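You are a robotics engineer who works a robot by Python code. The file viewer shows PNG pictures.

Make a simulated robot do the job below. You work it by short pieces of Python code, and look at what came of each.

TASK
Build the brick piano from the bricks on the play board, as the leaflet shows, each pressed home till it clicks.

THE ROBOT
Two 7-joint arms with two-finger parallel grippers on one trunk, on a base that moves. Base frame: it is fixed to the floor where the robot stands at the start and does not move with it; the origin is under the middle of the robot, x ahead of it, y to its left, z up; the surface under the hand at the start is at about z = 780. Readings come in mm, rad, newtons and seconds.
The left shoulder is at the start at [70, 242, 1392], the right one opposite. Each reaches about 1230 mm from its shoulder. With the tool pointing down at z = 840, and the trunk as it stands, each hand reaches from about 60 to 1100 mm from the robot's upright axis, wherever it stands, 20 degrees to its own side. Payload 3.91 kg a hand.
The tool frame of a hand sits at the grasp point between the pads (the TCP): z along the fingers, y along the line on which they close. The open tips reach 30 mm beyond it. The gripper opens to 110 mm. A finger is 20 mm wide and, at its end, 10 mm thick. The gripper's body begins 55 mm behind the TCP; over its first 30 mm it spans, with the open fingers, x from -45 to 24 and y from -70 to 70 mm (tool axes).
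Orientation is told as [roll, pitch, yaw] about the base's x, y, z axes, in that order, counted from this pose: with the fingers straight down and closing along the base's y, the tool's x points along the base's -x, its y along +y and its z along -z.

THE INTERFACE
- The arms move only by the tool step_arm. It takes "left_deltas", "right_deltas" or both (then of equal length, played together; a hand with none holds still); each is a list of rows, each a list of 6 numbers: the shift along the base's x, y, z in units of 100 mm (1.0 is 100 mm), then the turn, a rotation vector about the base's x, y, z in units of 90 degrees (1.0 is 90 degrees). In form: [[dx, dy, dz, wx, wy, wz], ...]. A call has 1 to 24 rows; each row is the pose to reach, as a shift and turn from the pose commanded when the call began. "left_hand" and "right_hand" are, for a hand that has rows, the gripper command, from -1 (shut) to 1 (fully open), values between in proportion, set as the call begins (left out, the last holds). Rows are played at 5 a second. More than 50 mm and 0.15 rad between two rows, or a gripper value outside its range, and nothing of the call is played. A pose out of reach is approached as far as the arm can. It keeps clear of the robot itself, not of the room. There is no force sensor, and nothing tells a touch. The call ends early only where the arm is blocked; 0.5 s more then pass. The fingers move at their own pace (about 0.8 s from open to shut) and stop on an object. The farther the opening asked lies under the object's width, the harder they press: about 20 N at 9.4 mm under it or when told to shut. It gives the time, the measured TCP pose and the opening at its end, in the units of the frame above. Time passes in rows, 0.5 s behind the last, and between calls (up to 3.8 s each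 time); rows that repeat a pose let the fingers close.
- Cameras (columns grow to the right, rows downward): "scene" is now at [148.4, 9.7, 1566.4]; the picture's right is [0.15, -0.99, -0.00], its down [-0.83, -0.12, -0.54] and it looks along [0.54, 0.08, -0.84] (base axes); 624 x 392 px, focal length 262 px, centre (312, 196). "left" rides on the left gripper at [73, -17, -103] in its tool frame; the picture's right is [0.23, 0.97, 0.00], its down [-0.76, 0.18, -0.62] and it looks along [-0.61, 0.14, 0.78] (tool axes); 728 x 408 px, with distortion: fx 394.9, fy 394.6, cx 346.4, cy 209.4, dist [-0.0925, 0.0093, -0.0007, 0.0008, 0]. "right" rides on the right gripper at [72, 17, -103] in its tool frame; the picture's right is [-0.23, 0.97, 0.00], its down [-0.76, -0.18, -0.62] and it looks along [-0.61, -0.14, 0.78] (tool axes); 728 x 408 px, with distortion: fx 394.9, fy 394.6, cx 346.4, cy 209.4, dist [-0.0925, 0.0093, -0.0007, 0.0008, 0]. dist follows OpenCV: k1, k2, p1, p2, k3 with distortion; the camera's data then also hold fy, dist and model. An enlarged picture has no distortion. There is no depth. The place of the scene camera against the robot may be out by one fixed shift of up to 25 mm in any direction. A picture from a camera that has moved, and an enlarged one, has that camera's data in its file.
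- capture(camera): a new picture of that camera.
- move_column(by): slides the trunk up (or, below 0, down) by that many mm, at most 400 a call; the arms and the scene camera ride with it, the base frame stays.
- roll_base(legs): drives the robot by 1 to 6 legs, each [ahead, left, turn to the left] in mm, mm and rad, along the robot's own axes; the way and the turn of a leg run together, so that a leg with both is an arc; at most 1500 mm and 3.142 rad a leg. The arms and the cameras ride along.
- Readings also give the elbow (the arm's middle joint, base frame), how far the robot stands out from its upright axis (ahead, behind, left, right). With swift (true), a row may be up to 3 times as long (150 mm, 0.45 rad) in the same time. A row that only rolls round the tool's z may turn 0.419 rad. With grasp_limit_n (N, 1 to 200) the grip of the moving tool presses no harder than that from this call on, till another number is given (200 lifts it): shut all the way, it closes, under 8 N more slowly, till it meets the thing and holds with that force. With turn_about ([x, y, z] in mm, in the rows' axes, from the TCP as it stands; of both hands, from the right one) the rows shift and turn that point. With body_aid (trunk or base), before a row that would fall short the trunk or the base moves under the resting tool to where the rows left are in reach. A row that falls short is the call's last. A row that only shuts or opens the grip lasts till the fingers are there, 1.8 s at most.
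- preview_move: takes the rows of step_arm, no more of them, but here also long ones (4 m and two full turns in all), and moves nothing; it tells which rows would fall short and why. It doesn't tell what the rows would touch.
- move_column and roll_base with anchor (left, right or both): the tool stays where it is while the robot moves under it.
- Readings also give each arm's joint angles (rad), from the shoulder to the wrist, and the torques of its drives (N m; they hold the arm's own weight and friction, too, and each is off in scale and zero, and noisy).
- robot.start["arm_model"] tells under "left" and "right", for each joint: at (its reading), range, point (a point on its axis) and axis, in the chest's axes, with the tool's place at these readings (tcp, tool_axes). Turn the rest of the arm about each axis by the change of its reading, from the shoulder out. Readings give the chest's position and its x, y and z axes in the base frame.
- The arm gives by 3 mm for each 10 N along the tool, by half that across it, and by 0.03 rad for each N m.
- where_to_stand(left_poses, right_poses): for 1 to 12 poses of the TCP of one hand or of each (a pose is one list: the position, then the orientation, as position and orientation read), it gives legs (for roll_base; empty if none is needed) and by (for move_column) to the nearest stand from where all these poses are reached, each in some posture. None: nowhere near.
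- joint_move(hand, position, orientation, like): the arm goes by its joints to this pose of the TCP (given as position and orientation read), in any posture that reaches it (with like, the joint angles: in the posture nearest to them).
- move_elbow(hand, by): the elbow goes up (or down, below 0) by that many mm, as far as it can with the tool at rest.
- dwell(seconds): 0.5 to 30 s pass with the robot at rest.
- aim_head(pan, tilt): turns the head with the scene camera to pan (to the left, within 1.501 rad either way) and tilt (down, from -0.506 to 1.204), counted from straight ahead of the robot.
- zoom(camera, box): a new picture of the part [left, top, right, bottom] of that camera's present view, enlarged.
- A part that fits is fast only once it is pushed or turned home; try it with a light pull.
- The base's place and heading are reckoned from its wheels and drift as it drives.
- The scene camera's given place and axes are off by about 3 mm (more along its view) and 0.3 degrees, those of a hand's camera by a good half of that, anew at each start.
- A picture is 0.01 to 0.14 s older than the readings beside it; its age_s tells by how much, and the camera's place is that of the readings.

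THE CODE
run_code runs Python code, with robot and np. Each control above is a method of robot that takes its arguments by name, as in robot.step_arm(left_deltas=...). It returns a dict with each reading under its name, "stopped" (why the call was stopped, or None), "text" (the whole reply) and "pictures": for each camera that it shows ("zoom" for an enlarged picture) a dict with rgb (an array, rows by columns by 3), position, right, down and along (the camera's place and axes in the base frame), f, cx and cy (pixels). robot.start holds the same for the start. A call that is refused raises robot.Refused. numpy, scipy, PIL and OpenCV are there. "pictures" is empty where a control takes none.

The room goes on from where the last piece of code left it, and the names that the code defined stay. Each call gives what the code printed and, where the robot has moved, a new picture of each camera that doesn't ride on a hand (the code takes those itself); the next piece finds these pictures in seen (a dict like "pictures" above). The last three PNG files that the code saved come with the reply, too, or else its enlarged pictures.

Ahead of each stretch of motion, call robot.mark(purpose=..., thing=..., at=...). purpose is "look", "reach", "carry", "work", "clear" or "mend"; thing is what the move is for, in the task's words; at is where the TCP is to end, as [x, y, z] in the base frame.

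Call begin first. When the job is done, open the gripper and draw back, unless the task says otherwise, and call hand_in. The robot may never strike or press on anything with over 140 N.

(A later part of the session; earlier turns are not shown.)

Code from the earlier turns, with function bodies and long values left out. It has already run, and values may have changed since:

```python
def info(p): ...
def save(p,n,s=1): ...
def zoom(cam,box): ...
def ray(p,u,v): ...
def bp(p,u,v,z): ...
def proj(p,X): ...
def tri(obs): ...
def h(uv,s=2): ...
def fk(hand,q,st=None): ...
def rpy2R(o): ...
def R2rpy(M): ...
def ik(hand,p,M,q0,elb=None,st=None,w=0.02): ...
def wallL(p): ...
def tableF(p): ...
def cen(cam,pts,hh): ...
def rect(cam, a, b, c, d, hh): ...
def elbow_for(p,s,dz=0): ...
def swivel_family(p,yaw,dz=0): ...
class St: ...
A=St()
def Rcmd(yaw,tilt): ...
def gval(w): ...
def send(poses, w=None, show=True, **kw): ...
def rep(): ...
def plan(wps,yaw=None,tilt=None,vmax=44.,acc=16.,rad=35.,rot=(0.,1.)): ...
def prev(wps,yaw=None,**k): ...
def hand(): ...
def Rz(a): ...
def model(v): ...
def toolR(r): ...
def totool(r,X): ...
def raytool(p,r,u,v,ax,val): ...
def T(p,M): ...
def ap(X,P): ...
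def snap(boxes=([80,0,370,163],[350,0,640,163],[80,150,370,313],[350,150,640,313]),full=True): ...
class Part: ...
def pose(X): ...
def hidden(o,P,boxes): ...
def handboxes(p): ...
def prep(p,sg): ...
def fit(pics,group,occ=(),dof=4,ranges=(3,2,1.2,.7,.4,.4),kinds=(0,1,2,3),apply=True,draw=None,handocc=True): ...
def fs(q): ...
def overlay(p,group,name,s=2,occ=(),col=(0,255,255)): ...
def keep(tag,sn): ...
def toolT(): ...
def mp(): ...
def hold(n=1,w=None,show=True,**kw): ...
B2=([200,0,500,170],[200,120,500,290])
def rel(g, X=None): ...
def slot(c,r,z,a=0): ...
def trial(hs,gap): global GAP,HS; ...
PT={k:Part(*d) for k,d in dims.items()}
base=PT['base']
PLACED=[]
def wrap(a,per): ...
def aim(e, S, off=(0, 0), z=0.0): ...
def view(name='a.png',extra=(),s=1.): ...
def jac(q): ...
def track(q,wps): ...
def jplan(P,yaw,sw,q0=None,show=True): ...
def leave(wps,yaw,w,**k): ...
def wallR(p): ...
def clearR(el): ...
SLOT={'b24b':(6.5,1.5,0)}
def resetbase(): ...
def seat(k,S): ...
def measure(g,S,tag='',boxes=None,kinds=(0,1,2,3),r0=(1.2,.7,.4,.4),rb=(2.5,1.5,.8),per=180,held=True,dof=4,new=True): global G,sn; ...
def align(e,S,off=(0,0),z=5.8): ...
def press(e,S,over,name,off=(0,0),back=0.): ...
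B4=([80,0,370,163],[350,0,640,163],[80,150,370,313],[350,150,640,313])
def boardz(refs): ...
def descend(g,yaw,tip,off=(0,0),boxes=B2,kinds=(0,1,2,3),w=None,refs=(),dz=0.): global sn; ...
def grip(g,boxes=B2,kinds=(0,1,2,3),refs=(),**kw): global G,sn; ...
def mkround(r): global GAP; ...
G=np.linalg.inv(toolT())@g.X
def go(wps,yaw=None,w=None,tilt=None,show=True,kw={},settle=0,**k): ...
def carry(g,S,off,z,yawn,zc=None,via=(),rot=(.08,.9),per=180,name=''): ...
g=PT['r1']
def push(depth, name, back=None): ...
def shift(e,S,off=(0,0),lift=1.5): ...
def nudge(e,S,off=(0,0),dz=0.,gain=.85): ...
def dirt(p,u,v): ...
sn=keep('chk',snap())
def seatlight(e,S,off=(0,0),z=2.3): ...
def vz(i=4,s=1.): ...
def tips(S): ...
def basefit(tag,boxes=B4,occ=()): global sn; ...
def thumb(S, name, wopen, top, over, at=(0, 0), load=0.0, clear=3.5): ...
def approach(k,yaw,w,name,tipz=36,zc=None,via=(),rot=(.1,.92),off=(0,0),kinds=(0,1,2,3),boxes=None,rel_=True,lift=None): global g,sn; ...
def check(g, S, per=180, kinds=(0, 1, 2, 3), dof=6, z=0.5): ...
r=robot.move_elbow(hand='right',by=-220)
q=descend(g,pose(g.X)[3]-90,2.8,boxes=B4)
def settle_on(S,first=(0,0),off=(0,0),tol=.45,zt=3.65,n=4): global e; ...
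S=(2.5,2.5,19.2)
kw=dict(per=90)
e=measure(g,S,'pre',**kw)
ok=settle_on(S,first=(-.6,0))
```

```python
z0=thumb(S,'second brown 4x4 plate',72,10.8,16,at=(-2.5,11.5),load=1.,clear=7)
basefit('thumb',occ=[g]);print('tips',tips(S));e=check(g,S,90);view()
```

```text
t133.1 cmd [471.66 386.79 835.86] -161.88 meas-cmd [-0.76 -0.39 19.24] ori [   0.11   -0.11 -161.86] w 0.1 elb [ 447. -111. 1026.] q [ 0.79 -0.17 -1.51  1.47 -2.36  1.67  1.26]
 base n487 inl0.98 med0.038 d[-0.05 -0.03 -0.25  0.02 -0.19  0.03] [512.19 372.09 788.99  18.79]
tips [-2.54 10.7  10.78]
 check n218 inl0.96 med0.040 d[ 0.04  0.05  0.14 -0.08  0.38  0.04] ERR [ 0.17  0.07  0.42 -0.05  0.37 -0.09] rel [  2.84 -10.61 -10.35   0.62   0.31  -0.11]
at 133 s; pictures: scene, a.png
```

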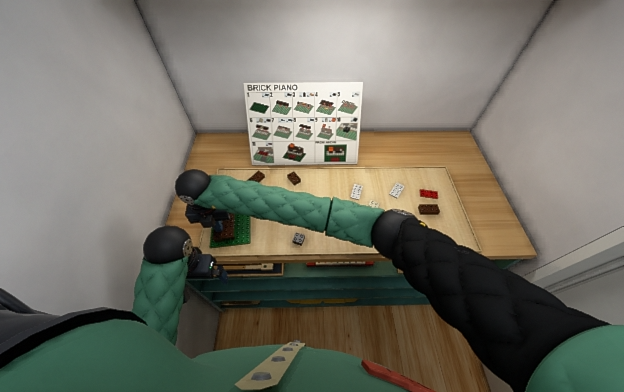

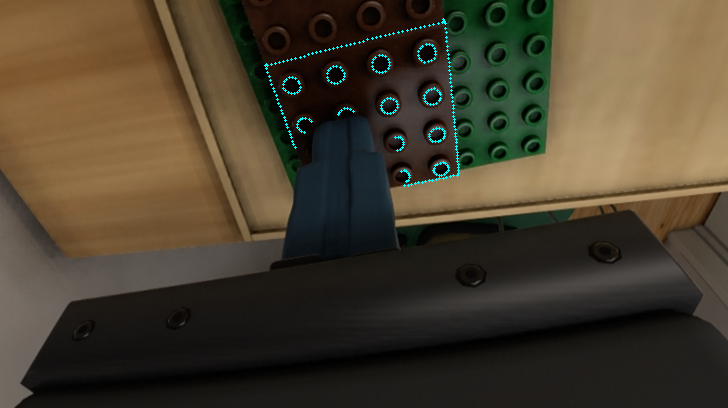

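```python
def each(keys,dof=4,kinds=(0,1)):
    for k in keys:
        p=PT[k];X0=slot(*SLOT[k]);p.X=X0.copy();occ=[PT[j] for j in PLACED if j!=k]
        try:
            q=fit(sn,p,occ=occ,ranges=(1.5,1,.6,.4,.4),kinds=kinds,dof=dof);print('  ',k,'n',q['n'],'inl',q['inl'],pose(np.linalg.inv(X0)@p.X))
        except Exception as ex: print('  ',k,'unseen')
        p.X=X0
Xb=base.X.copy();seat('p44b',S);base.X=Xb
for k in PLACED: PT[k].X=slot(*SLOT[k])
each(['p44a','p44b']);each(['p44a','p44b'],kinds=(1,))
zz=zoom('right',[250,0,470,120]);save(zz,'a.png',1.5)
```

```text
p44a n 97 inl 1.0 [ 0.11  0.05  0.5   0.07 -0.   -0.  ]
   p44b n 220 inl 0.97 [ 0.13  0.04  0.28  0.03 -0.   -0.  ]
   p44a n 72 inl 1.0 [ 0.02  0.03  0.05  0.06 -0.   -0.  ]
   p44b n 147 inl 0.99 [ 0.03  0.    0.09  0.01 -0.   -0.  ]
at 133 s; pictures: a.png
```

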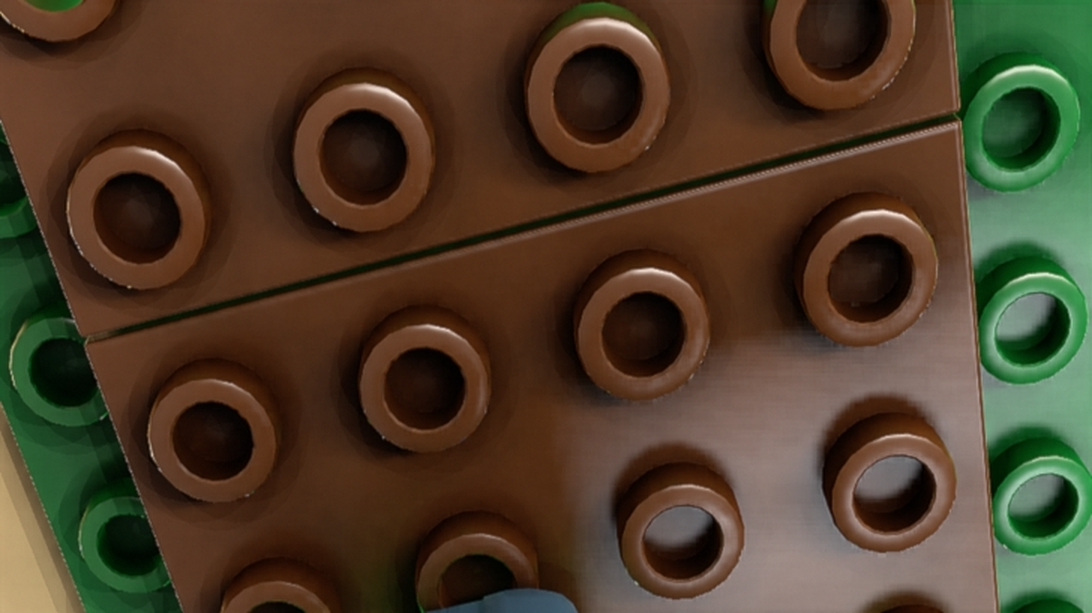

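```python
BASE0=T([511.8,372.1,788.1],Rz(18.7))
def thumb(S,name,wopen,top,over,at=(0,0),load=0.,clear=3.5,up=18):
    t=tips(S);M=slot(*S)[:3,:3];z0=A.p[2]+load-t[2]
    xy=A.p+M@[at[0]-t[0],at[1]-t[1],0]
    robot.mark(purpose='work',thing=name,at=[float(x) for x in ap(slot(*S),[at[0],at[1],top+30])])
    P=lambda z,q=xy:(np.array([q[0],q[1],z0+z]),A.yaw,A.tilt)
    send([(A.p.copy(),A.yaw,A.tilt),P((top+clear+t[2])/2+1,A.p),P(top+clear)],wopen,show=False)
    n=int(np.ceil((clear+over)/5))
    send([P(top+clear)]+[P(z) for z in np.linspace(top+clear,top-over,n+1)[1:]]+[P(top-over)]*2+([P(top-over/3),P(top+up*.6),P(top+up)] if up else []),0)
    return z0
def modelfit(occ=(),skip=None):
    resetbase();grp=[base]+[PT[k] for k in PLACED if PT[k] is not skip]
    fit(sn,grp,occ=occ,ranges=(2.5,1.5,.8),kinds=(0,1));b4=pose(base.X);q=fit(sn,grp,occ=occ,ranges=(.7,.4,.4),kinds=(1,),dof=6)
    print(' base',fs(q),b4[:4]);return grp
def basefit(tag,boxes=B4,occ=()):
    global sn
    sn=keep(tag,snap(boxes));modelfit(occ)
def measure(g,S,tag='',boxes=None,kinds=(0,1,2,3),r0=(1.2,.7,.4,.4),per=180,dof=4):
    global G,sn
    sn=keep(tag,snap() if boxes is None else snap(boxes))
    g.X=toolT()@G;grp=modelfit([g],g)
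    q=fit(sn,g,occ=grp[1:],ranges=r0,kinds=kinds,dof=dof)
    if len(g.studs)>=4: q=fit(sn,g,occ=grp[1:],ranges=(.5,.4),kinds=(1,),dof=dof)
    G=np.linalg.inv(toolT())@g.X
    e=pose(np.linalg.inv(slot(*S))@g.X);e[3]=wrap(e[3],per)
    print(' part',fs(q),'rel',pose(rel(g))[:4]);print(' ERR',e)
    return e
approach('w24a',-187,46,'white 2x4 plate',tipz=30,zc=890,lift=35)
q=descend(g,pose(g.X)[3]-180,3.,boxes=B2)
if q['n']>150 and np.abs(q['d'][:3]).max()<3 and -4.3<pose(rel(g))[2]<-1.7: grip(g,boxes=B2)
view('b.png')
```

```text
15 rows every row is in reach
t138.2 cmd [730.08 -29.73 845.3 ] -187.0 meas-cmd [-0.38 -1.17  3.6 ] ori [ -0.17  -0.17 173.15] w 46.0 elb [ 450. -451. 1067.] q [ 0.84  0.46 -1.23  1.62 -2.22  1.57  1.17]
 pre [729.5  -27.57 788.73  -6.98] n380 inl0.99 med0.058 d[ 0.42  1.17  0.93 -0.21]
t139.1 cmd [729.89 -26.4  818.13] -187.13 meas-cmd [-1.19  1.5   1.47] ori [ -0.06  -0.23 173.15] w 46.0 elb [ 446. -442. 1055.] q [ 0.82  0.44 -1.24  1.58 -2.24  1.53  1.16]
 at [728.82 -25.91 786.82  -6.98] n364 inl1.00 med0.052 d[-0.69  1.66 -1.92  0.01] rel [ 0.37 -1.02 -2.78 -0.12 -0.06 -0.23]
t140.4 cmd [729.89 -26.4  818.13] -187.13 meas-cmd [-1.59  1.5   1.57] ori [ -0.17   0.17 172.69] w 31.2 elb [ 448. -442. 1056.] q [ 0.82  0.44 -1.24  1.58 -2.24  1.53  1.17]
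 grip [729.21 -24.9  787.19  -7.82] n248 inl0.97 med0.052 d[ 0.43 -0.04  0.27 -0.51] rel [ 0.8   0.02 -2.51 -0.51 -0.   -0.  ]
at 140 s; pictures: scene, a.png, b.png
```

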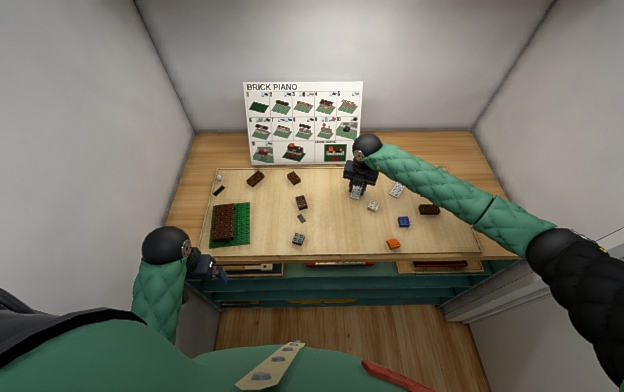

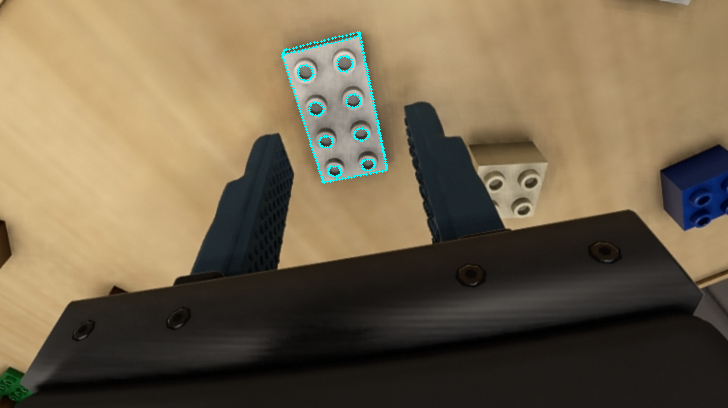

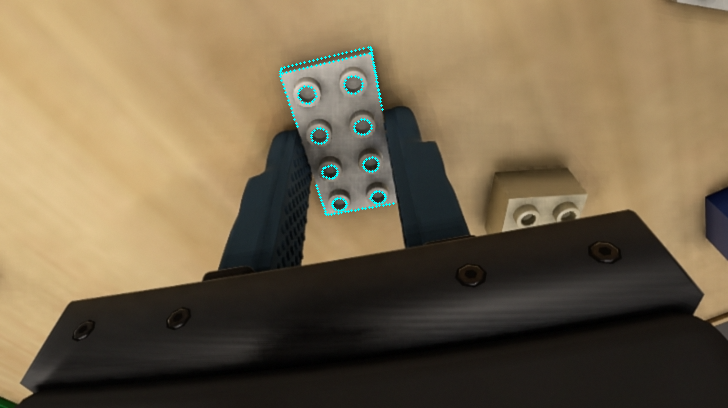

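```python
S=(6.5,3.5,25.6);kw=dict()
carry(g,S,(0,0),9.,-161,name='white 2x4 plate',zc=888)
e=measure(g,S,'pre',**kw)
ok=settle_on(S);print(ok);view(extra=[base])
```

```text
16 rows every row is in reach
t145.0 cmd [542.3  380.66 859.11] -160.61 meas-cmd [ 0.1  -0.26  2.49] ori [  -0.23   -0.11 -160.77] w 31.2 elb [ 467. -117. 1045.] q [ 0.85 -0.16 -1.46  1.39 -2.31  1.63  1.16]
 base n374 inl0.99 med0.039 d[ 0.08  0.05  0.14 -0.02 -0.03  0.02] [512.32 371.79 788.69  18.88]
 part n147 inl0.99 med0.056 d[-0.05 -0.01 -0.21  0.09] rel [ 0.73  0.02 -2.72 -0.51]
 ERR [-0.2  -1.46  8.06 -0.14  0.25  0.09]
t145.8 cmd [542.02 382.1  853.35] -160.47 meas-cmd [-0.72  1.    3.65] ori [  -0.11   -0.11 -160.54] w 31.2 elb [ 468. -115. 1046.] q [ 0.85 -0.17 -1.47  1.38 -2.31  1.62  1.15]
 base n362 inl0.98 med0.035 d[ 0.1   0.05  0.07 -0.02 -0.12 -0.09] [512.25 373.01 788.63  18.61]
 part n146 inl0.99 med0.057 d[-0.02 -0.   -0.18  0.05] rel [ 0.74  0.02 -2.71 -0.51]
 ERR [-0.66  0.3   3.57  0.35  0.25  0.16]
t146.3 cmd [542.81 382.03 853.05] -160.86 meas-cmd [0.09 0.97 3.05] ori [  -0.23   -0.29 -160.83] w 31.2 elb [ 468. -117. 1044.] q [ 0.85 -0.17 -1.47  1.38 -2.31  1.62  1.15]
 base n355 inl0.99 med0.034 d[ 0.07  0.05  0.12 -0.03 -0.03  0.04] [513.22 372.98 788.07  18.65]
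 part n145 inl0.99 med0.053 d[-0.05  0.   -0.21  0.1 ] rel [ 0.72  0.03 -2.74 -0.51]
 ERR [-0.23  0.15  3.18  0.04  0.24  0.24]
True
at 146 s; pictures: scene, a.png
```

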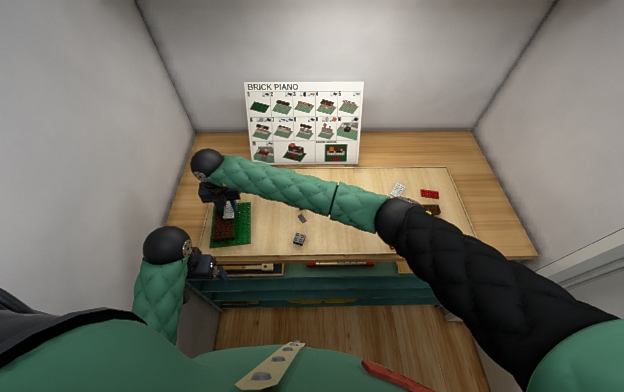

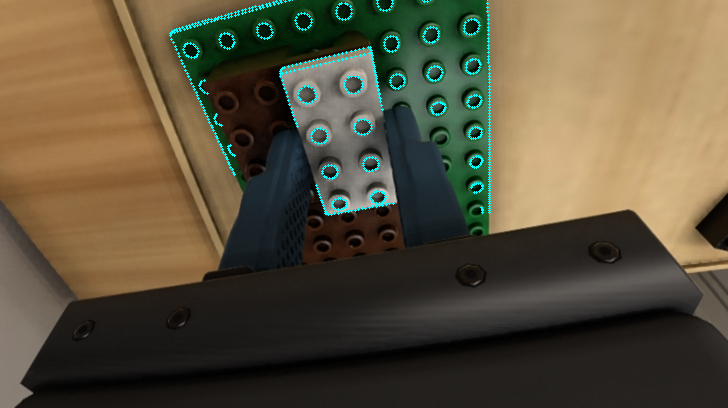

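```python
def verify(k,S,dof=6,others=(),boxes=B4):
    global e
    p=PT[k];p.X=slot(*S);basefit('verify '+k,boxes,occ=[p]);occ=[PT[j] for j in PLACED if j!=k]
    p.X=slot(*S)@T([0,0,.8],np.eye(3))
    q=fit(sn,p,occ=occ,ranges=(2,1.2,.7),dof=4);q=fit(sn,p,occ=occ,ranges=(.7,.4,.4),kinds=(1,) if len(p.studs)>=4 else (0,1,2,3),dof=dof)
    e=pose(np.linalg.inv(slot(*S))@p.X);print(' VERIFY',k,fs(q),'ERR',e)
    each(others,kinds=(1,));return e
z0=thumb(S,'white 2x4 plate',40,10.8,14.5,at=(1,1),load=.6,clear=7)
e=verify('w24a',S,others=('p44a','p44b'));view()
```

```text
t150.8 cmd [544.35 383.49 876.52] -160.86 meas-cmd [-1.15  0.11  2.38] ori [   0.06    0.   -160.89] w 0.0 elb [ 475. -116. 1055.] q [ 0.87 -0.17 -1.46  1.41 -2.3   1.66  1.17]
 base n585 inl0.99 med0.036 d[ 0.06  0.04  0.11 -0.03  0.06  0.02] [512.69 373.1  787.45  18.62]
 VERIFY w24a n82 inl1.00 med0.052 d[-0.06 -0.04 -0.42  0.04 -0.12 -0.2 ] ERR [-0.17  0.11 -0.59  0.07 -0.18 -0.15]
   p44a n 106 inl 0.96 [-0.18  0.17 -0.48  0.08 -0.    0.  ]
   p44b unseen
at 151 s; pictures: scene, a.png
```

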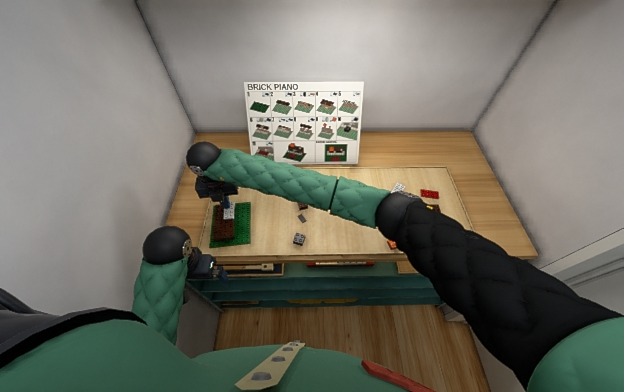

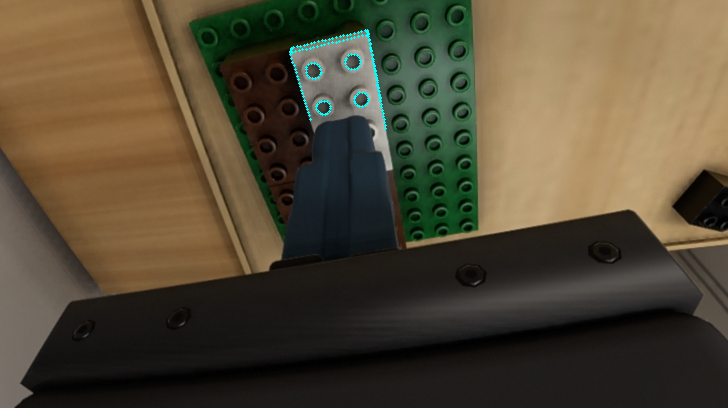

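```python
seat('w24a',S);BASE0=T([512.6,372.7,788.1],Rz(18.65))
approach('w24b',-203.5,46,'second white 2x4 plate',tipz=30,zc=892,rel_=False)
q=descend(g,pose(g.X)[3]-180,3.2,boxes=B2)
assert q['n']>150 and np.abs(q['d'][:3]).max()<3 and -4.5<pose(rel(g))[2]<-1.7
grip(g,boxes=B2);assert A.last['right_grip_width']>28
S=(2.5,3.5,25.6);kw=dict()
carry(g,S,(-3.5,0),9.,-161,name='second white 2x4 plate',zc=888)
e=measure(g,S,'pre',**kw)
ok=settle_on(S,first=(-.6,0));print(ok);view('b.png',extra=[base])
```

```text
18 rows every row is in reach
t155.6 cmd [ 767.44 -171.76  845.3 ] -203.5 meas-cmd [0.46 0.96 0.7 ] ori [ -0.06  -0.34 156.47] w 45.5 elb [ 412. -526. 1076.] q [ 0.79  0.61 -1.11  1.6  -2.19  1.54  1.26]
 pre [ 766.92 -172.29  787.12  -23.69] n331 inl0.98 med0.045 d[ 0.48 -1.54 -0.68 -0.13]
t156.6 cmd [ 766.46 -173.25  819.62] -203.67 meas-cmd [-0.36  1.75  2.18] ori [ -0.06  -0.34 156.59] w 45.5 elb [ 408. -520. 1072.] q [ 0.77  0.6  -1.12  1.57 -2.2   1.5   1.25]
 at [ 766.7  -171.76  787.51  -23.59] n347 inl0.99 med0.050 d[-0.21  0.53  0.39  0.1 ] rel [ 0.86 -0.03 -4.28 -0.18 -0.06 -0.34]
t157.9 cmd [ 766.46 -173.25  819.62] -203.67 meas-cmd [-0.36  1.95  2.48] ori [  0.11  -0.06 156.3 ] w 31.1 elb [ 405. -524. 1074.] q [ 0.77  0.6  -1.12  1.57 -2.21  1.5   1.25]
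 grip [ 766.69 -171.63  787.57  -23.8 ] n243 inl0.98 med0.058 d[-0.14  0.06 -0.25 -0.11] rel [ 0.71  0.   -4.53 -0.11  0.    0.  ]
19 rows every row is in reach
t163.1 cmd [479.31 359.89 861.13] -161.21 meas-cmd [-1.51  1.51  0.87] ori [   0.06   -0.23 -161.46] w 31.1 elb [ 453. -141. 1020.] q [ 0.8  -0.12 -1.49  1.54 -2.35  1.69  1.26]
 base n335 inl0.97 med0.050 d[ 0.1   0.03  0.16 -0.06  0.1  -0.03] [512.19 374.2  787.36  18.53]
 part n148 inl0.99 med0.054 d[ 0.02  0.06 -0.07  0.04] rel [ 0.75  0.04 -4.61 -0.08]
 ERR [-4.13 -1.17  7.9  -0.02 -0.14  0.29]
t164.2 cmd [482.28 362.14 855.54] -161.2 meas-cmd [-1.08 -1.34  4.06] ori [   0.06   -0.23 -161.4 ] w 31.1 elb [ 454. -140. 1021.] q [ 0.8  -0.12 -1.49  1.53 -2.35  1.68  1.25]
 base n337 inl0.99 med0.046 d[ 0.08  0.03  0.17 -0.05  0.1   0.02] [512.87 372.49 789.06  18.57]
 part n150 inl0.99 med0.058 d[-0.03  0.04 -0.14  0.1 ] rel [ 0.63  0.04 -4.76 -0.03]
 ERR [-1.33 -0.95  3.61  0.05 -0.16  0.24]
t164.6 cmd [483.33 363.59 855.24] -161.25 meas-cmd [-1.93 -0.69  2.96] ori [   0.17   -0.34 -161.46] w 31.1 elb [ 451. -140. 1026.] q [ 0.8  -0.13 -1.5   1.52 -2.35  1.68  1.25]
 base n332 inl1.00 med0.046 d[ 0.01  0.01  0.03 -0.03  0.01  0.1 ] [512.41 373.   788.64  18.41]
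 part n152 inl0.99 med0.059 d[-0.01  0.05 -0.07  0.08] rel [ 0.61  0.06 -4.54 -0.1 ]
 ERR [-0.28  0.18  2.93  0.06 -0.21  0.25]
True
at 165 s; pictures: scene, a.png, b.png
```

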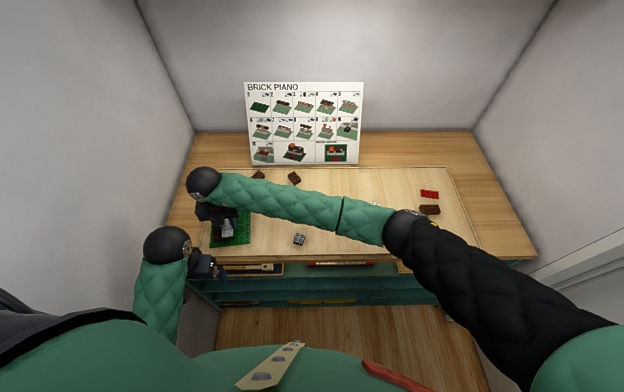

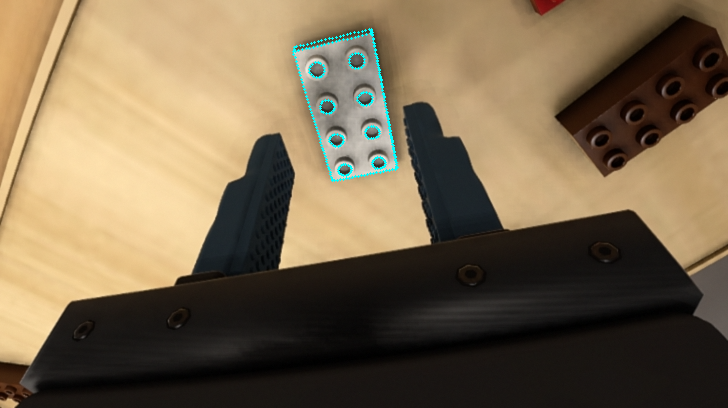

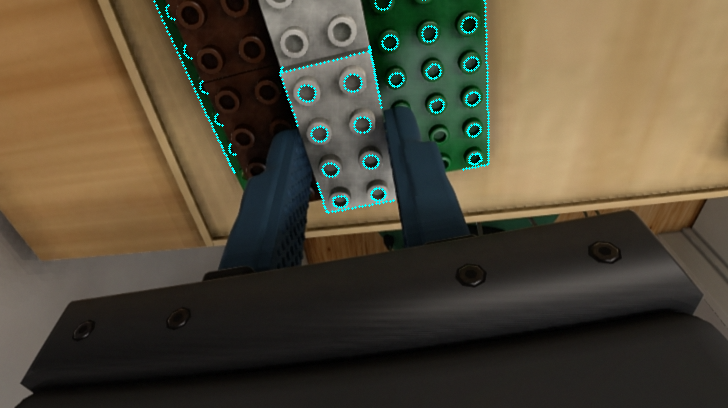

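```python
z0=thumb(S,'second white 2x4 plate',40,10.8,14.5,at=(-1,1),load=.6,clear=7)
e=verify('w24b',S,others=('w24a','p44a','p44b'));overlay(sn[0],[g],'a.png',1.)
```

```text
t168.9 cmd [482.94 364.38 877.16] -161.25 meas-cmd [-2.44  0.12  2.34] ori [   0.23    0.   -161.4 ] w 0.0 elb [ 459. -137. 1031.] q [ 0.82 -0.13 -1.49  1.55 -2.33  1.71  1.27]
 base n444 inl0.99 med0.034 d[-0.04  0.01 -0.11  0.    0.02  0.18] [512.17 373.75 787.73  18.5 ]
 VERIFY w24b n87 inl1.00 med0.044 d[-0.32 -0.16 -0.7   0.1  -0.48  0.23] ERR [-0.34  0.05 -0.67  0.15 -0.38  0.37]
   w24a n 33 inl 1.0 [-0.24  0.13 -1.08 -0.03  0.   -0.  ]
   p44a n 45 inl 1.0 [-0.06  0.11 -0.35  0.08 -0.    0.  ]
   p44b n 102 inl 0.93 [-0.08  0.09 -0.27 -0.01  0.   -0.  ]
at 169 s; pictures: scene, a.png
```

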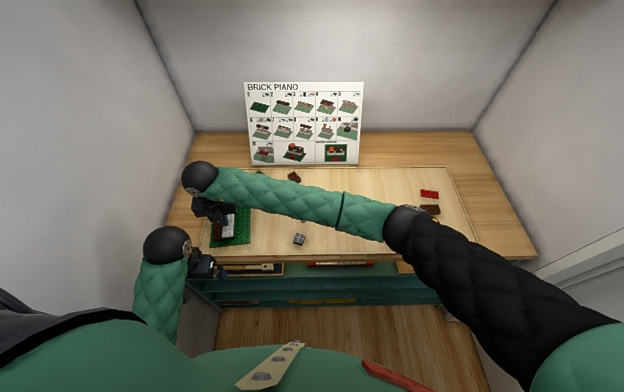

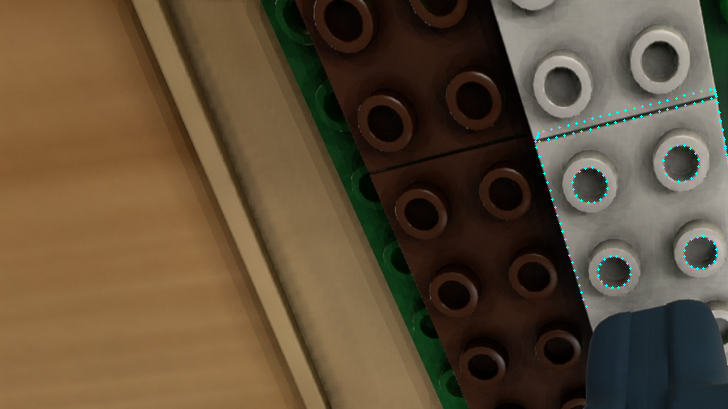

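```python
seat('w24b',S);BASE0=T([512.4,373.2,788.1],Rz(18.5))
approach('b23a',-133.2,46,'brown 2x3 brick',tipz=40,zc=895,rel_=False)
q=descend(g,pose(g.X)[3]-180,12.6,boxes=B2)
assert q['n']>150 and np.abs(q['d'][:3]).max()<3 and -14.5<pose(rel(g))[2]<-11.2
grip(g,boxes=B2);assert A.last['right_grip_width']>28
S=(7,1.5,25.6);kw=dict()
carry(g,S,(0,2.5),9.5,-161,name='brown 2x3 brick',zc=900)
e=measure(g,S,'pre',**kw)
ok=settle_on(S,first=(0,.6));print(ok);view('b.png',extra=[base])
```

```text
11 rows every row is in reach
t171.5 cmd [743.06 209.73 855.3 ] -133.2 meas-cmd [-0.36  0.37  1.5 ] ori [   0.     -0.4  -133.16] w 46.1 elb [ 531. -248. 1106.] q [ 1.01  0.07 -1.44  1.3  -2.14  1.5   0.39]
 pre [740.81 211.1  787.85  47.11] n333 inl0.86 med0.067 d[-1.25  0.37  0.05  0.3 ]
t172.6 cmd [741.16 210.73 828.95] -132.94 meas-cmd [-1.96  0.27  0.65] ori [   0.06   -0.29 -133.16] w 46.1 elb [ 521. -238. 1095.] q [ 0.98  0.06 -1.44  1.26 -2.16  1.48  0.38]
 at [739.62 210.53 787.04  47.07] n314 inl0.87 med0.067 d[-1.19 -0.57 -0.81 -0.04] rel [  0.15  -0.59 -12.56   0.22   0.06  -0.29]
t173.5 cmd [741.16 210.73 828.95] -132.94 meas-cmd [-1.86  1.37  1.45] ori [   0.06   -0.4  -133.21] w 30.4 elb [ 520. -239. 1094.] q [ 0.98  0.06 -1.44  1.26 -2.16  1.48  0.38]
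 grip [739.42 212.29 787.65  46.8 ] n218 inl0.95 med0.056 d[ 0.18  0.32 -0.19  0.01] rel [  0.52   0.09 -12.75   0.01  -0.    -0.  ]
12 rows every row is in reach
t176.4 cmd [540.19 417.2  869.85] -161.24 meas-cmd [-2.39  1.5   1.55] ori [  -0.17   -0.11 -161.06] w 30.4 elb [ 467.  -80. 1059.] q [ 0.86 -0.23 -1.46  1.32 -2.31  1.63  1.16]
 base n552 inl1.00 med0.039 d[ 0.06  0.02  0.02 -0.01 -0.13 -0.03] [511.69 374.   787.35  18.45]
 part n128 inl1.00 med0.052 d[-0.01  0.01 -0.1   0.06] rel [  0.84  -0.02 -12.34  -0.1 ]
 ERR [-0.41  2.17  9.77  0.4   0.3   0.11]
t177.2 cmd [541.08 415.83 862.38] -161.63 meas-cmd [-1.88  0.67  3.72] ori [  -0.23   -0.23 -161.52] w 30.4 elb [ 467.  -82. 1058.] q [ 0.86 -0.23 -1.47  1.31 -2.31  1.62  1.16]
 base n530 inl1.00 med0.037 d[ 0.06  0.05  0.1  -0.02 -0.06  0.06] [512.04 373.82 788.4   18.43]
 part n129 inl1.00 med0.045 d[0.08 0.02 0.06 0.04] rel [  0.85  -0.02 -12.36  -0.08]
 ERR [-0.2   0.02  3.31 -0.    0.27  0.15]
True
at 177 s; pictures: scene, a.png, b.png
```

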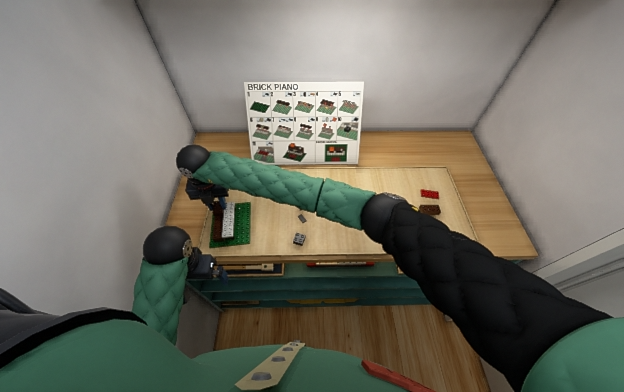

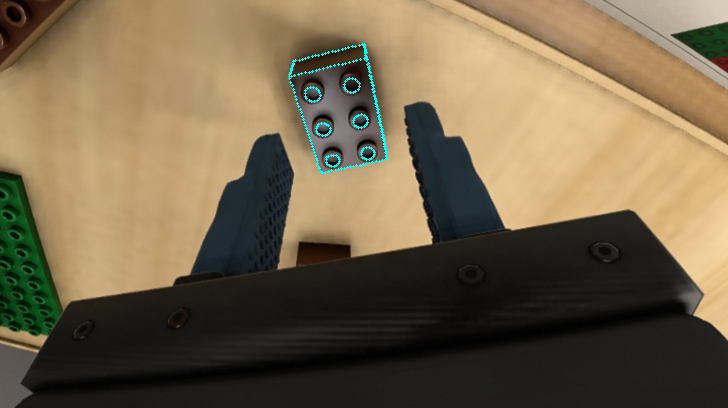

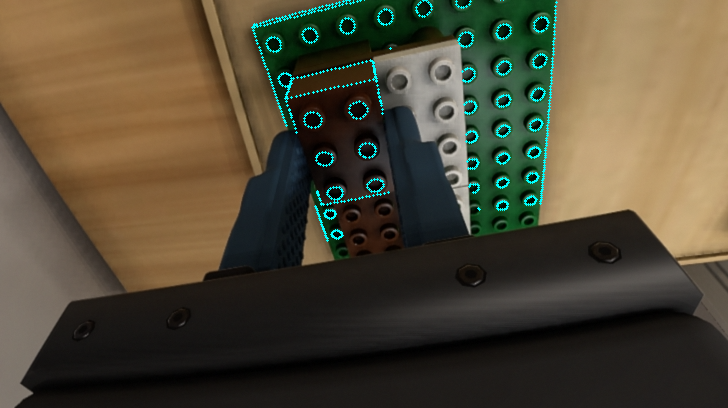

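```python
push(12.5,'brown 2x3 brick',back=3.8)
e=measure(g,S,'pressed',r0=(2.5,1.5,.7,.4,.4));print('tips',tips(S));view()
```

```text
t178.7 cmd [541.08 415.83 858.58] -161.63 meas-cmd [-1.88  0.97  2.82] ori [  -0.11   -0.11 -161.4 ] w 30.5 elb [ 464.  -82. 1057.] q [ 0.86 -0.23 -1.47  1.31 -2.31  1.62  1.16]
 base n497 inl0.99 med0.039 d[ 0.06  0.06  0.1  -0.03 -0.02  0.03] [512.09 373.99 788.68  18.5 ]
 part n134 inl0.99 med0.050 d[0.06 0.03 0.07 0.08] rel [  0.84  -0.02 -10.63  -0.1 ]
 ERR [-0.07  0.04  0.01  0.03  0.12  0.08]
tips [-0.9   0.03 10.65]
at 179 s; pictures: scene, a.png
```

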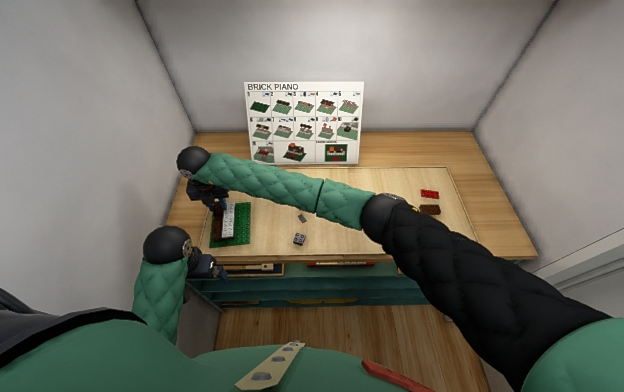

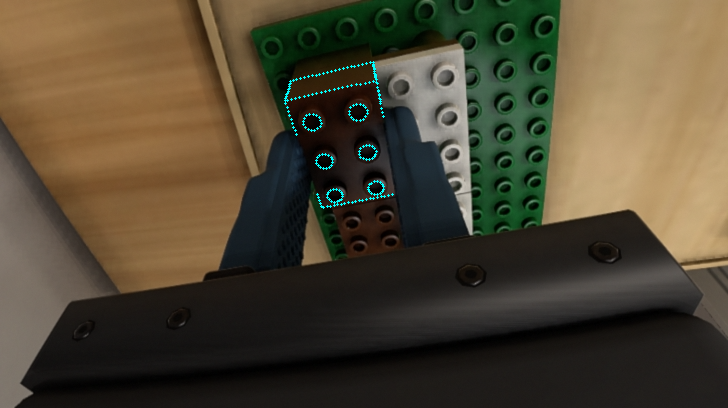

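```python
seat('b23a',S)
robot.mark(purpose='clear',thing='brown 2x3 brick',at=list(mp()))
approach('tan',-195.7,46,'tan 2x2 brick',tipz=40,zc=900)
q=descend(g,pose(g.X)[3]-180,12.8,boxes=B2)
assert q['n']>120 and np.abs(q['d'][:3]).max()<3 and -14.8<pose(rel(g))[2]<-11.2
grip(g,boxes=B2);assert A.last['right_grip_width']>28
S=(4.5,1.5,25.6);kw=dict(per=90)
carry(g,S,(-4,2),9.5,-161,per=90,name='tan 2x2 brick',zc=908)
e=measure(g,S,'pre',**kw)
ok=settle_on(S,first=(-.2,.5));print(ok);view('b.png',extra=[base])
```

```text
16 rows every row is in reach
t183.4 cmd [674.5  -93.34 855.3 ] -195.7 meas-cmd [-1.3  -0.16  1.9 ] ori [  0.29  -0.11 164.61] w 45.7 elb [ 403. -513. 1059.] q [ 0.75  0.59 -1.18  1.8  -2.24  1.6   1.33]
 pre [672.87 -90.4  787.9  -16.08] n280 inl0.91 med0.067 d[-0.63  1.94  0.1  -0.39]
t184.5 cmd [674.17 -90.23 828.8 ] -196.39 meas-cmd [-1.17  1.53  2.1 ] ori [  0.06   0.06 163.35] w 45.7 elb [ 396. -506. 1049.] q [ 0.73  0.58 -1.19  1.77 -2.27  1.57  1.34]
 at [672.8  -88.73 787.9  -16.05] n265 inl0.92 med0.069 d[-0.07  1.67  0.    0.03] rel [ -0.22  -0.04 -13.     0.6    0.06   0.06]
t185.0 cmd [674.17 -90.23 828.8 ] -196.39 meas-cmd [-1.47 -0.57  1.9 ] ori [  0.06   0.06 163.35] w 30.8 elb [ 396. -510. 1053.] q [ 0.73  0.58 -1.19  1.77 -2.27  1.57  1.34]
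 grip [672.67 -90.87 787.47 -16.4 ] n168 inl0.92 med0.076 d[ 0.15 -0.08 -0.23  0.25] rel [ -0.05  -0.03 -13.23   0.25   0.    -0.  ]
18 rows every row is in reach
t189.9 cmd [498.81 402.95 870.33] -161.48 meas-cmd [-0.81  1.75  1.07] ori [  -0.17    0.11 -161.57] w 30.8 elb [ 460.  -99. 1042.] q [ 0.83 -0.2  -1.49  1.43 -2.33  1.67  1.23]
 base n579 inl0.97 med0.035 d[ 0.04  0.03  0.06 -0.01  0.01  0.  ] [511.75 374.26 787.02  18.48]
 part n80 inl0.99 med0.057 d[-0.24  0.07 -0.56  0.24] rel [ -0.19   0.04 -13.58   0.36]
 ERR [-3.55  1.39  8.74  0.32  0.16 -0.11]
t191.1 cmd [502.26 403.17 863.89] -161.81 meas-cmd [-1.16  0.93  3.81] ori [  -0.11    0.11 -161.57] w 30.8 elb [ 457.  -98. 1041.] q [ 0.83 -0.2  -1.49  1.41 -2.33  1.66  1.23]
 base n571 inl0.97 med0.039 d[ 0.05  0.03  0.08 -0.01  0.   -0.03] [511.44 373.78 788.99  18.7 ]
 part n74 inl1.00 med0.054 d[-0.14  0.03 -0.43  0.05] rel [ -0.13   0.02 -13.49   0.31]
 ERR [-0.17  0.12  3.15  0.04  0.12 -0.09]
True
at 191 s; pictures: scene, a.png, b.png
```

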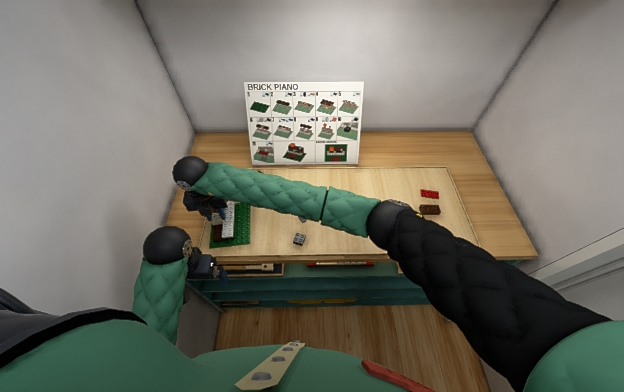

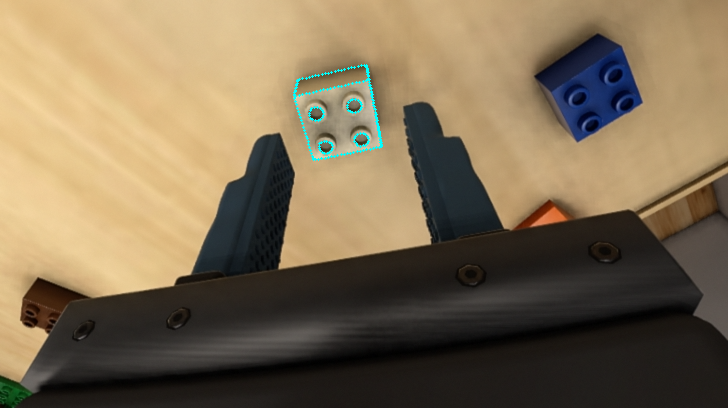

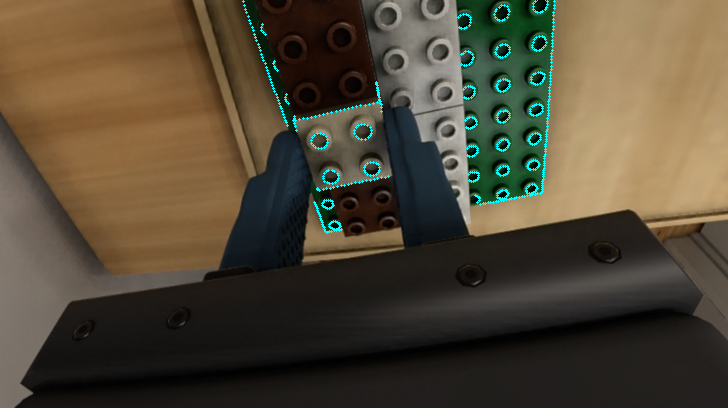

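```python
push(10.5,'tan 2x2 brick',back=3.3)
e=measure(g,S,'pressed',r0=(2.5,1.5,.7,.4,.4),per=90);print('tips',tips(S))
assert abs(e[2])<.6
seat('tan',S);BASE0=T([511.8,373.8,788.1],Rz(18.55))
robot.mark(purpose='clear',thing='tan 2x2 brick',at=list(mp()))
approach('b23b',-152.2,46,'second brown 2x3 brick',tipz=40,zc=900)
q=descend(g,pose(g.X)[3]-180,12.8,boxes=B2)
assert q['n']>120 and np.abs(q['d'][:3]).max()<3 and -14.8<pose(rel(g))[2]<-11.2
grip(g,boxes=B2);assert A.last['right_grip_width']>28
S=(2,1.5,25.6);kw=dict()
carry(g,S,(-4,2),9.5,-161,name='second brown 2x3 brick',zc=908)
e=measure(g,S,'pre',**kw)
ok=settle_on(S,first=(-.2,.5));print(ok);view('b.png',extra=[base])
```

```text
t192.6 cmd [502.26 403.17 860.59] -161.81 meas-cmd [-0.56  0.33  2.41] ori [  -0.17    0.11 -161.57] w 30.8 elb [ 458.  -97. 1041.] q [ 0.83 -0.2  -1.49  1.42 -2.33  1.65  1.23]
 base n558 inl0.98 med0.036 d[ 0.01  0.02  0.03  0.   -0.01  0.02] [511.98 373.21 787.86  18.65]
 part n73 inl1.00 med0.060 d[-0.48 -0.04 -0.91  0.16] rel [ -0.05   0.01 -13.28   0.34]
 ERR [-0.04  0.12 -0.18  0.12  0.18 -0.13]
tips [-0.03  0.06 13.11]
11 rows every row is in reach
t195.7 cmd [640.09 156.59 855.3 ] -152.2 meas-cmd [-0.79  0.11  3.8 ] ori [   0.     -0.06 -152.41] w 45.7 elb [ 494. -327. 1065.] q [ 0.9   0.22 -1.42  1.62 -2.22  1.59  0.86]
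 pre [638.89 157.83 788.05  27.73] n365 inl0.90 med0.061 d[-0.2   0.24  0.25 -0.03]
t197.0 cmd [639.67 157.72 827.05] -152.07 meas-cmd [-0.87  0.28  1.65] ori [   0.     -0.06 -152.41] w 45.7 elb [ 487. -319. 1053.] q [ 0.89  0.21 -1.44  1.58 -2.24  1.55  0.85]
 at [638.29 157.73 786.56  27.76] n341 inl0.95 med0.057 d[-0.6  -0.1  -1.5   0.03] rel [ -0.54  -0.   -12.14   0.17  -0.    -0.06]
t197.9 cmd [639.67 157.72 827.05] -152.07 meas-cmd [-0.87  0.38  1.95] ori [   0.     -0.11 -152.41] w 30.9 elb [ 486. -321. 1055.] q [ 0.89  0.21 -1.44  1.58 -2.24  1.55  0.85]
 grip [638.43 158.02 786.53  27.75] n231 inl0.96 med0.070 d[ 0.18  0.21 -0.33  0.16] rel [ -0.28   0.11 -12.47   0.16  -0.    -0.  ]
13 rows every row is in reach
t201.0 cmd [460.65 390.75 869.57] -161.27 meas-cmd [-0.35  0.55  2.33] ori [  -0.29   -0.23 -161.34] w 30.9 elb [ 464. -111. 1044.] q [ 0.85 -0.17 -1.55  1.51 -2.29  1.66  1.32]
 base n341 inl0.99 med0.045 d[-0.02  0.04 -0.01  0.01  0.02  0.12] [510.92 372.33 787.38  18.48]
 part n134 inl0.99 med0.047 d[0.07 0.04 0.12 0.06] rel [  0.14   0.02 -11.92   0.14]
 ERR [-2.1   2.28 10.5   0.3   0.23  0.12]
t202.1 cmd [462.99 389.66 861.36] -161.57 meas-cmd [-0.99 -0.96  4.54] ori [  -0.34   -0.11 -161.34] w 30.9 elb [ 466. -116. 1042.] q [ 0.84 -0.17 -1.55  1.51 -2.3   1.65  1.31]
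 base n331 inl0.98 med0.052 d[ 0.03  0.06  0.08 -0.    0.02  0.08] [510.78 371.71 788.06  18.47]
 part n134 inl0.99 med0.046 d[ 0.13  0.01  0.19 -0.04] rel [  0.06   0.04 -12.02   0.09]
 ERR [-1.   -0.17  3.67  0.28  0.3   0.05]
t202.6 cmd [463.98 390.19 861.06] -161.87 meas-cmd [-1.08 -0.09  3.94] ori [   0.23   -0.11 -161.92] w 30.8 elb [ 464. -112. 1044.] q [ 0.84 -0.17 -1.55  1.5  -2.3   1.66  1.32]
 base n331 inl0.99 med0.043 d[ 0.14  0.04  0.2  -0.07  0.   -0.06] [511.17 372.07 788.19  18.34]
 part n134 inl0.99 med0.042 d[ 0.07  0.02  0.1  -0.02] rel [  0.07   0.04 -12.     0.07]
 ERR [-0.3   0.12  2.66 -0.12 -0.21  0.17]
True
at 203 s; pictures: scene, a.png, b.png
```

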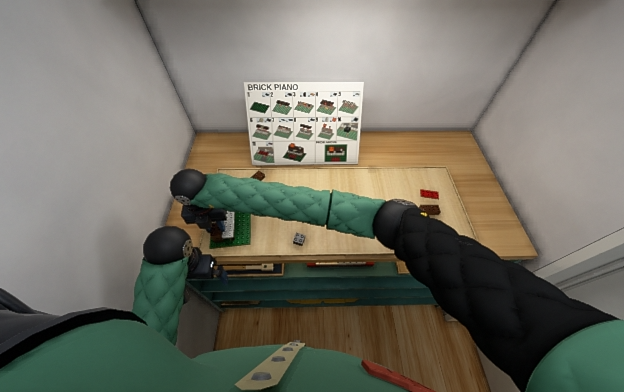

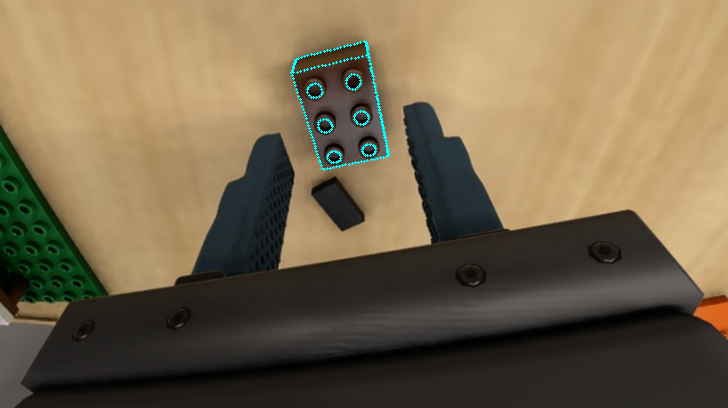

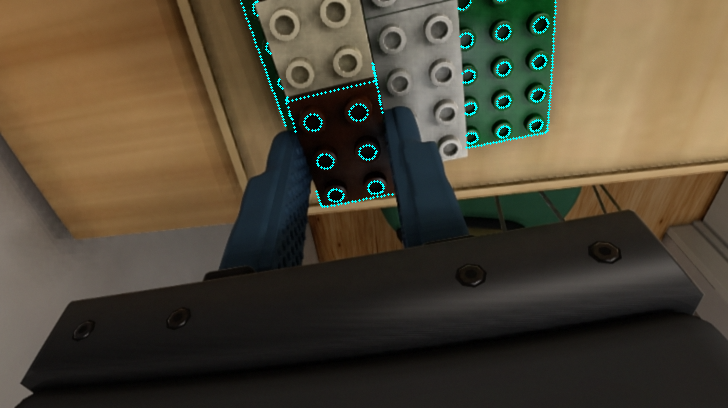

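```python
push(12.5,'second brown 2x3 brick',back=3.8)
e=measure(g,S,'pressed',r0=(2.5,1.5,.7,.4,.4));print('tips',tips(S))
each(['tan','w24b'],kinds=(1,))
zz=zoom('right',[250,20,470,144]);save(zz,'a.png',1.3)
zs_=zoom('scene',[200,165,270,209]);save(zs_,'b.png',1.3)
```

```text
t204.0 cmd [463.98 390.19 857.26] -161.87 meas-cmd [-2.38 -0.69  3.54] ori [   0.52   -0.06 -161.8 ] w 30.5 elb [ 463. -111. 1042.] q [ 0.84 -0.17 -1.56  1.49 -2.3   1.65  1.32]
 base n348 inl0.98 med0.055 d[ 0.12  0.06  0.22 -0.05  0.03 -0.03] [509.92 371.58 788.53  18.37]
 part n130 inl1.00 med0.049 d[-0.01 -0.01 -0.01 -0.06] rel [  0.36  -0.07 -10.21   0.11]
 ERR [-0.03 -0.25 -0.13 -0.01 -0.54  0.1 ]
tips [-0.37 -0.08 10.07]
   tan n 65 inl 1.0 [-0.28  0.09 -0.92 -0.   -0.   -0.  ]
   w24b n 86 inl 0.99 [-0.1  -0.02 -0.32 -0.04 -0.   -0.  ]
at 204 s; pictures: scene, a.png, b.png
```

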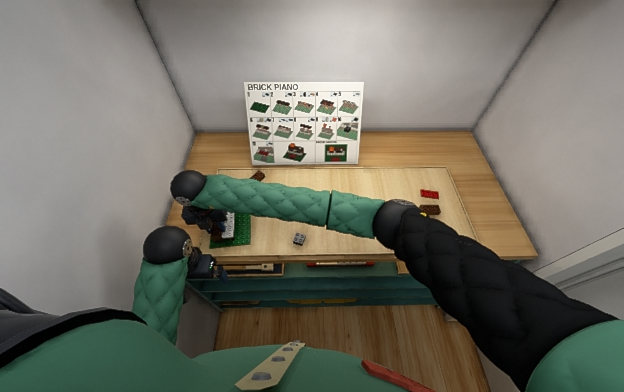

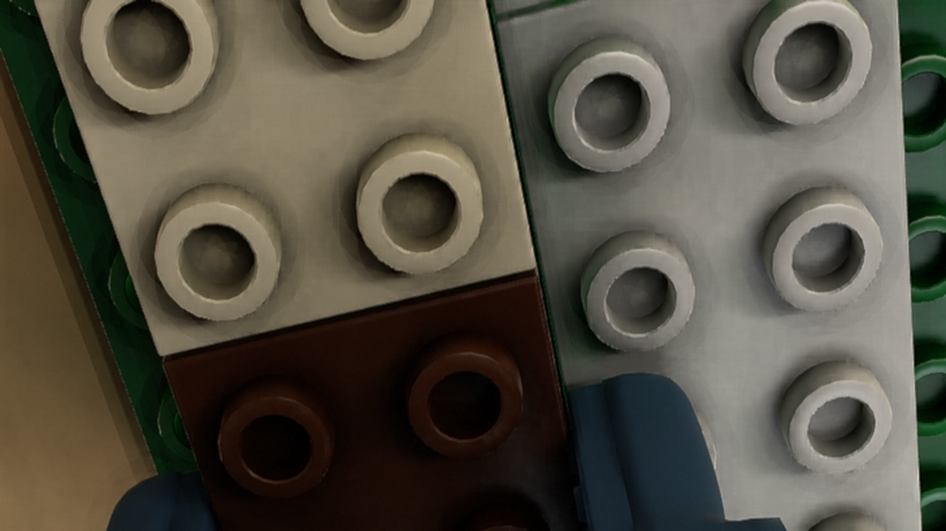

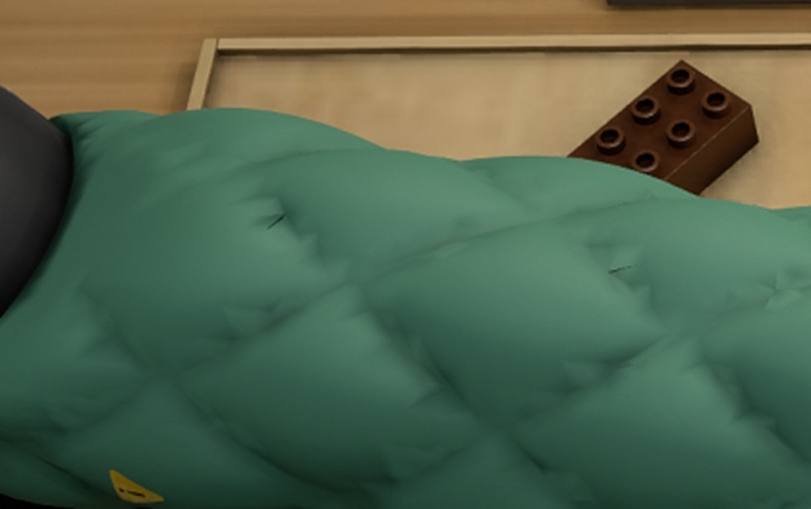

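```python
seat('b23b',S);BASE0=T([511.,372.5,788.1],Rz(18.45))
robot.mark(purpose='clear',thing='second brown 2x3 brick',at=list(mp()))
print(pose(PT['t13'].X))
approach('t13',-112.8,55,'black 1x3 tile',tipz=28,zc=900,off=(0,-5.5),boxes=B4+([230,40,480,181],))
overlay(sn[4],[g],'b.png',1.5)
```

```text
[634.62 467.03 787.8  -22.77   0.     0.  ]
10 rows every row is in reach
t207.0 cmd [633.49 460.96 843.3 ] -112.8 meas-cmd [-2.29  0.14  1.7 ] ori [   0.23   -0.06 -113.04] w 54.8 elb [ 491.  -16. 1134.] q [ 1.02 -0.36 -1.59  0.94 -2.1   1.42  0.19]
 pre [633.11 465.39 787.8  -21.82] n192 inl0.80 med0.105 d[-1.52 -1.64  0.95]
at 207 s; pictures: scene, a.png, b.png
```

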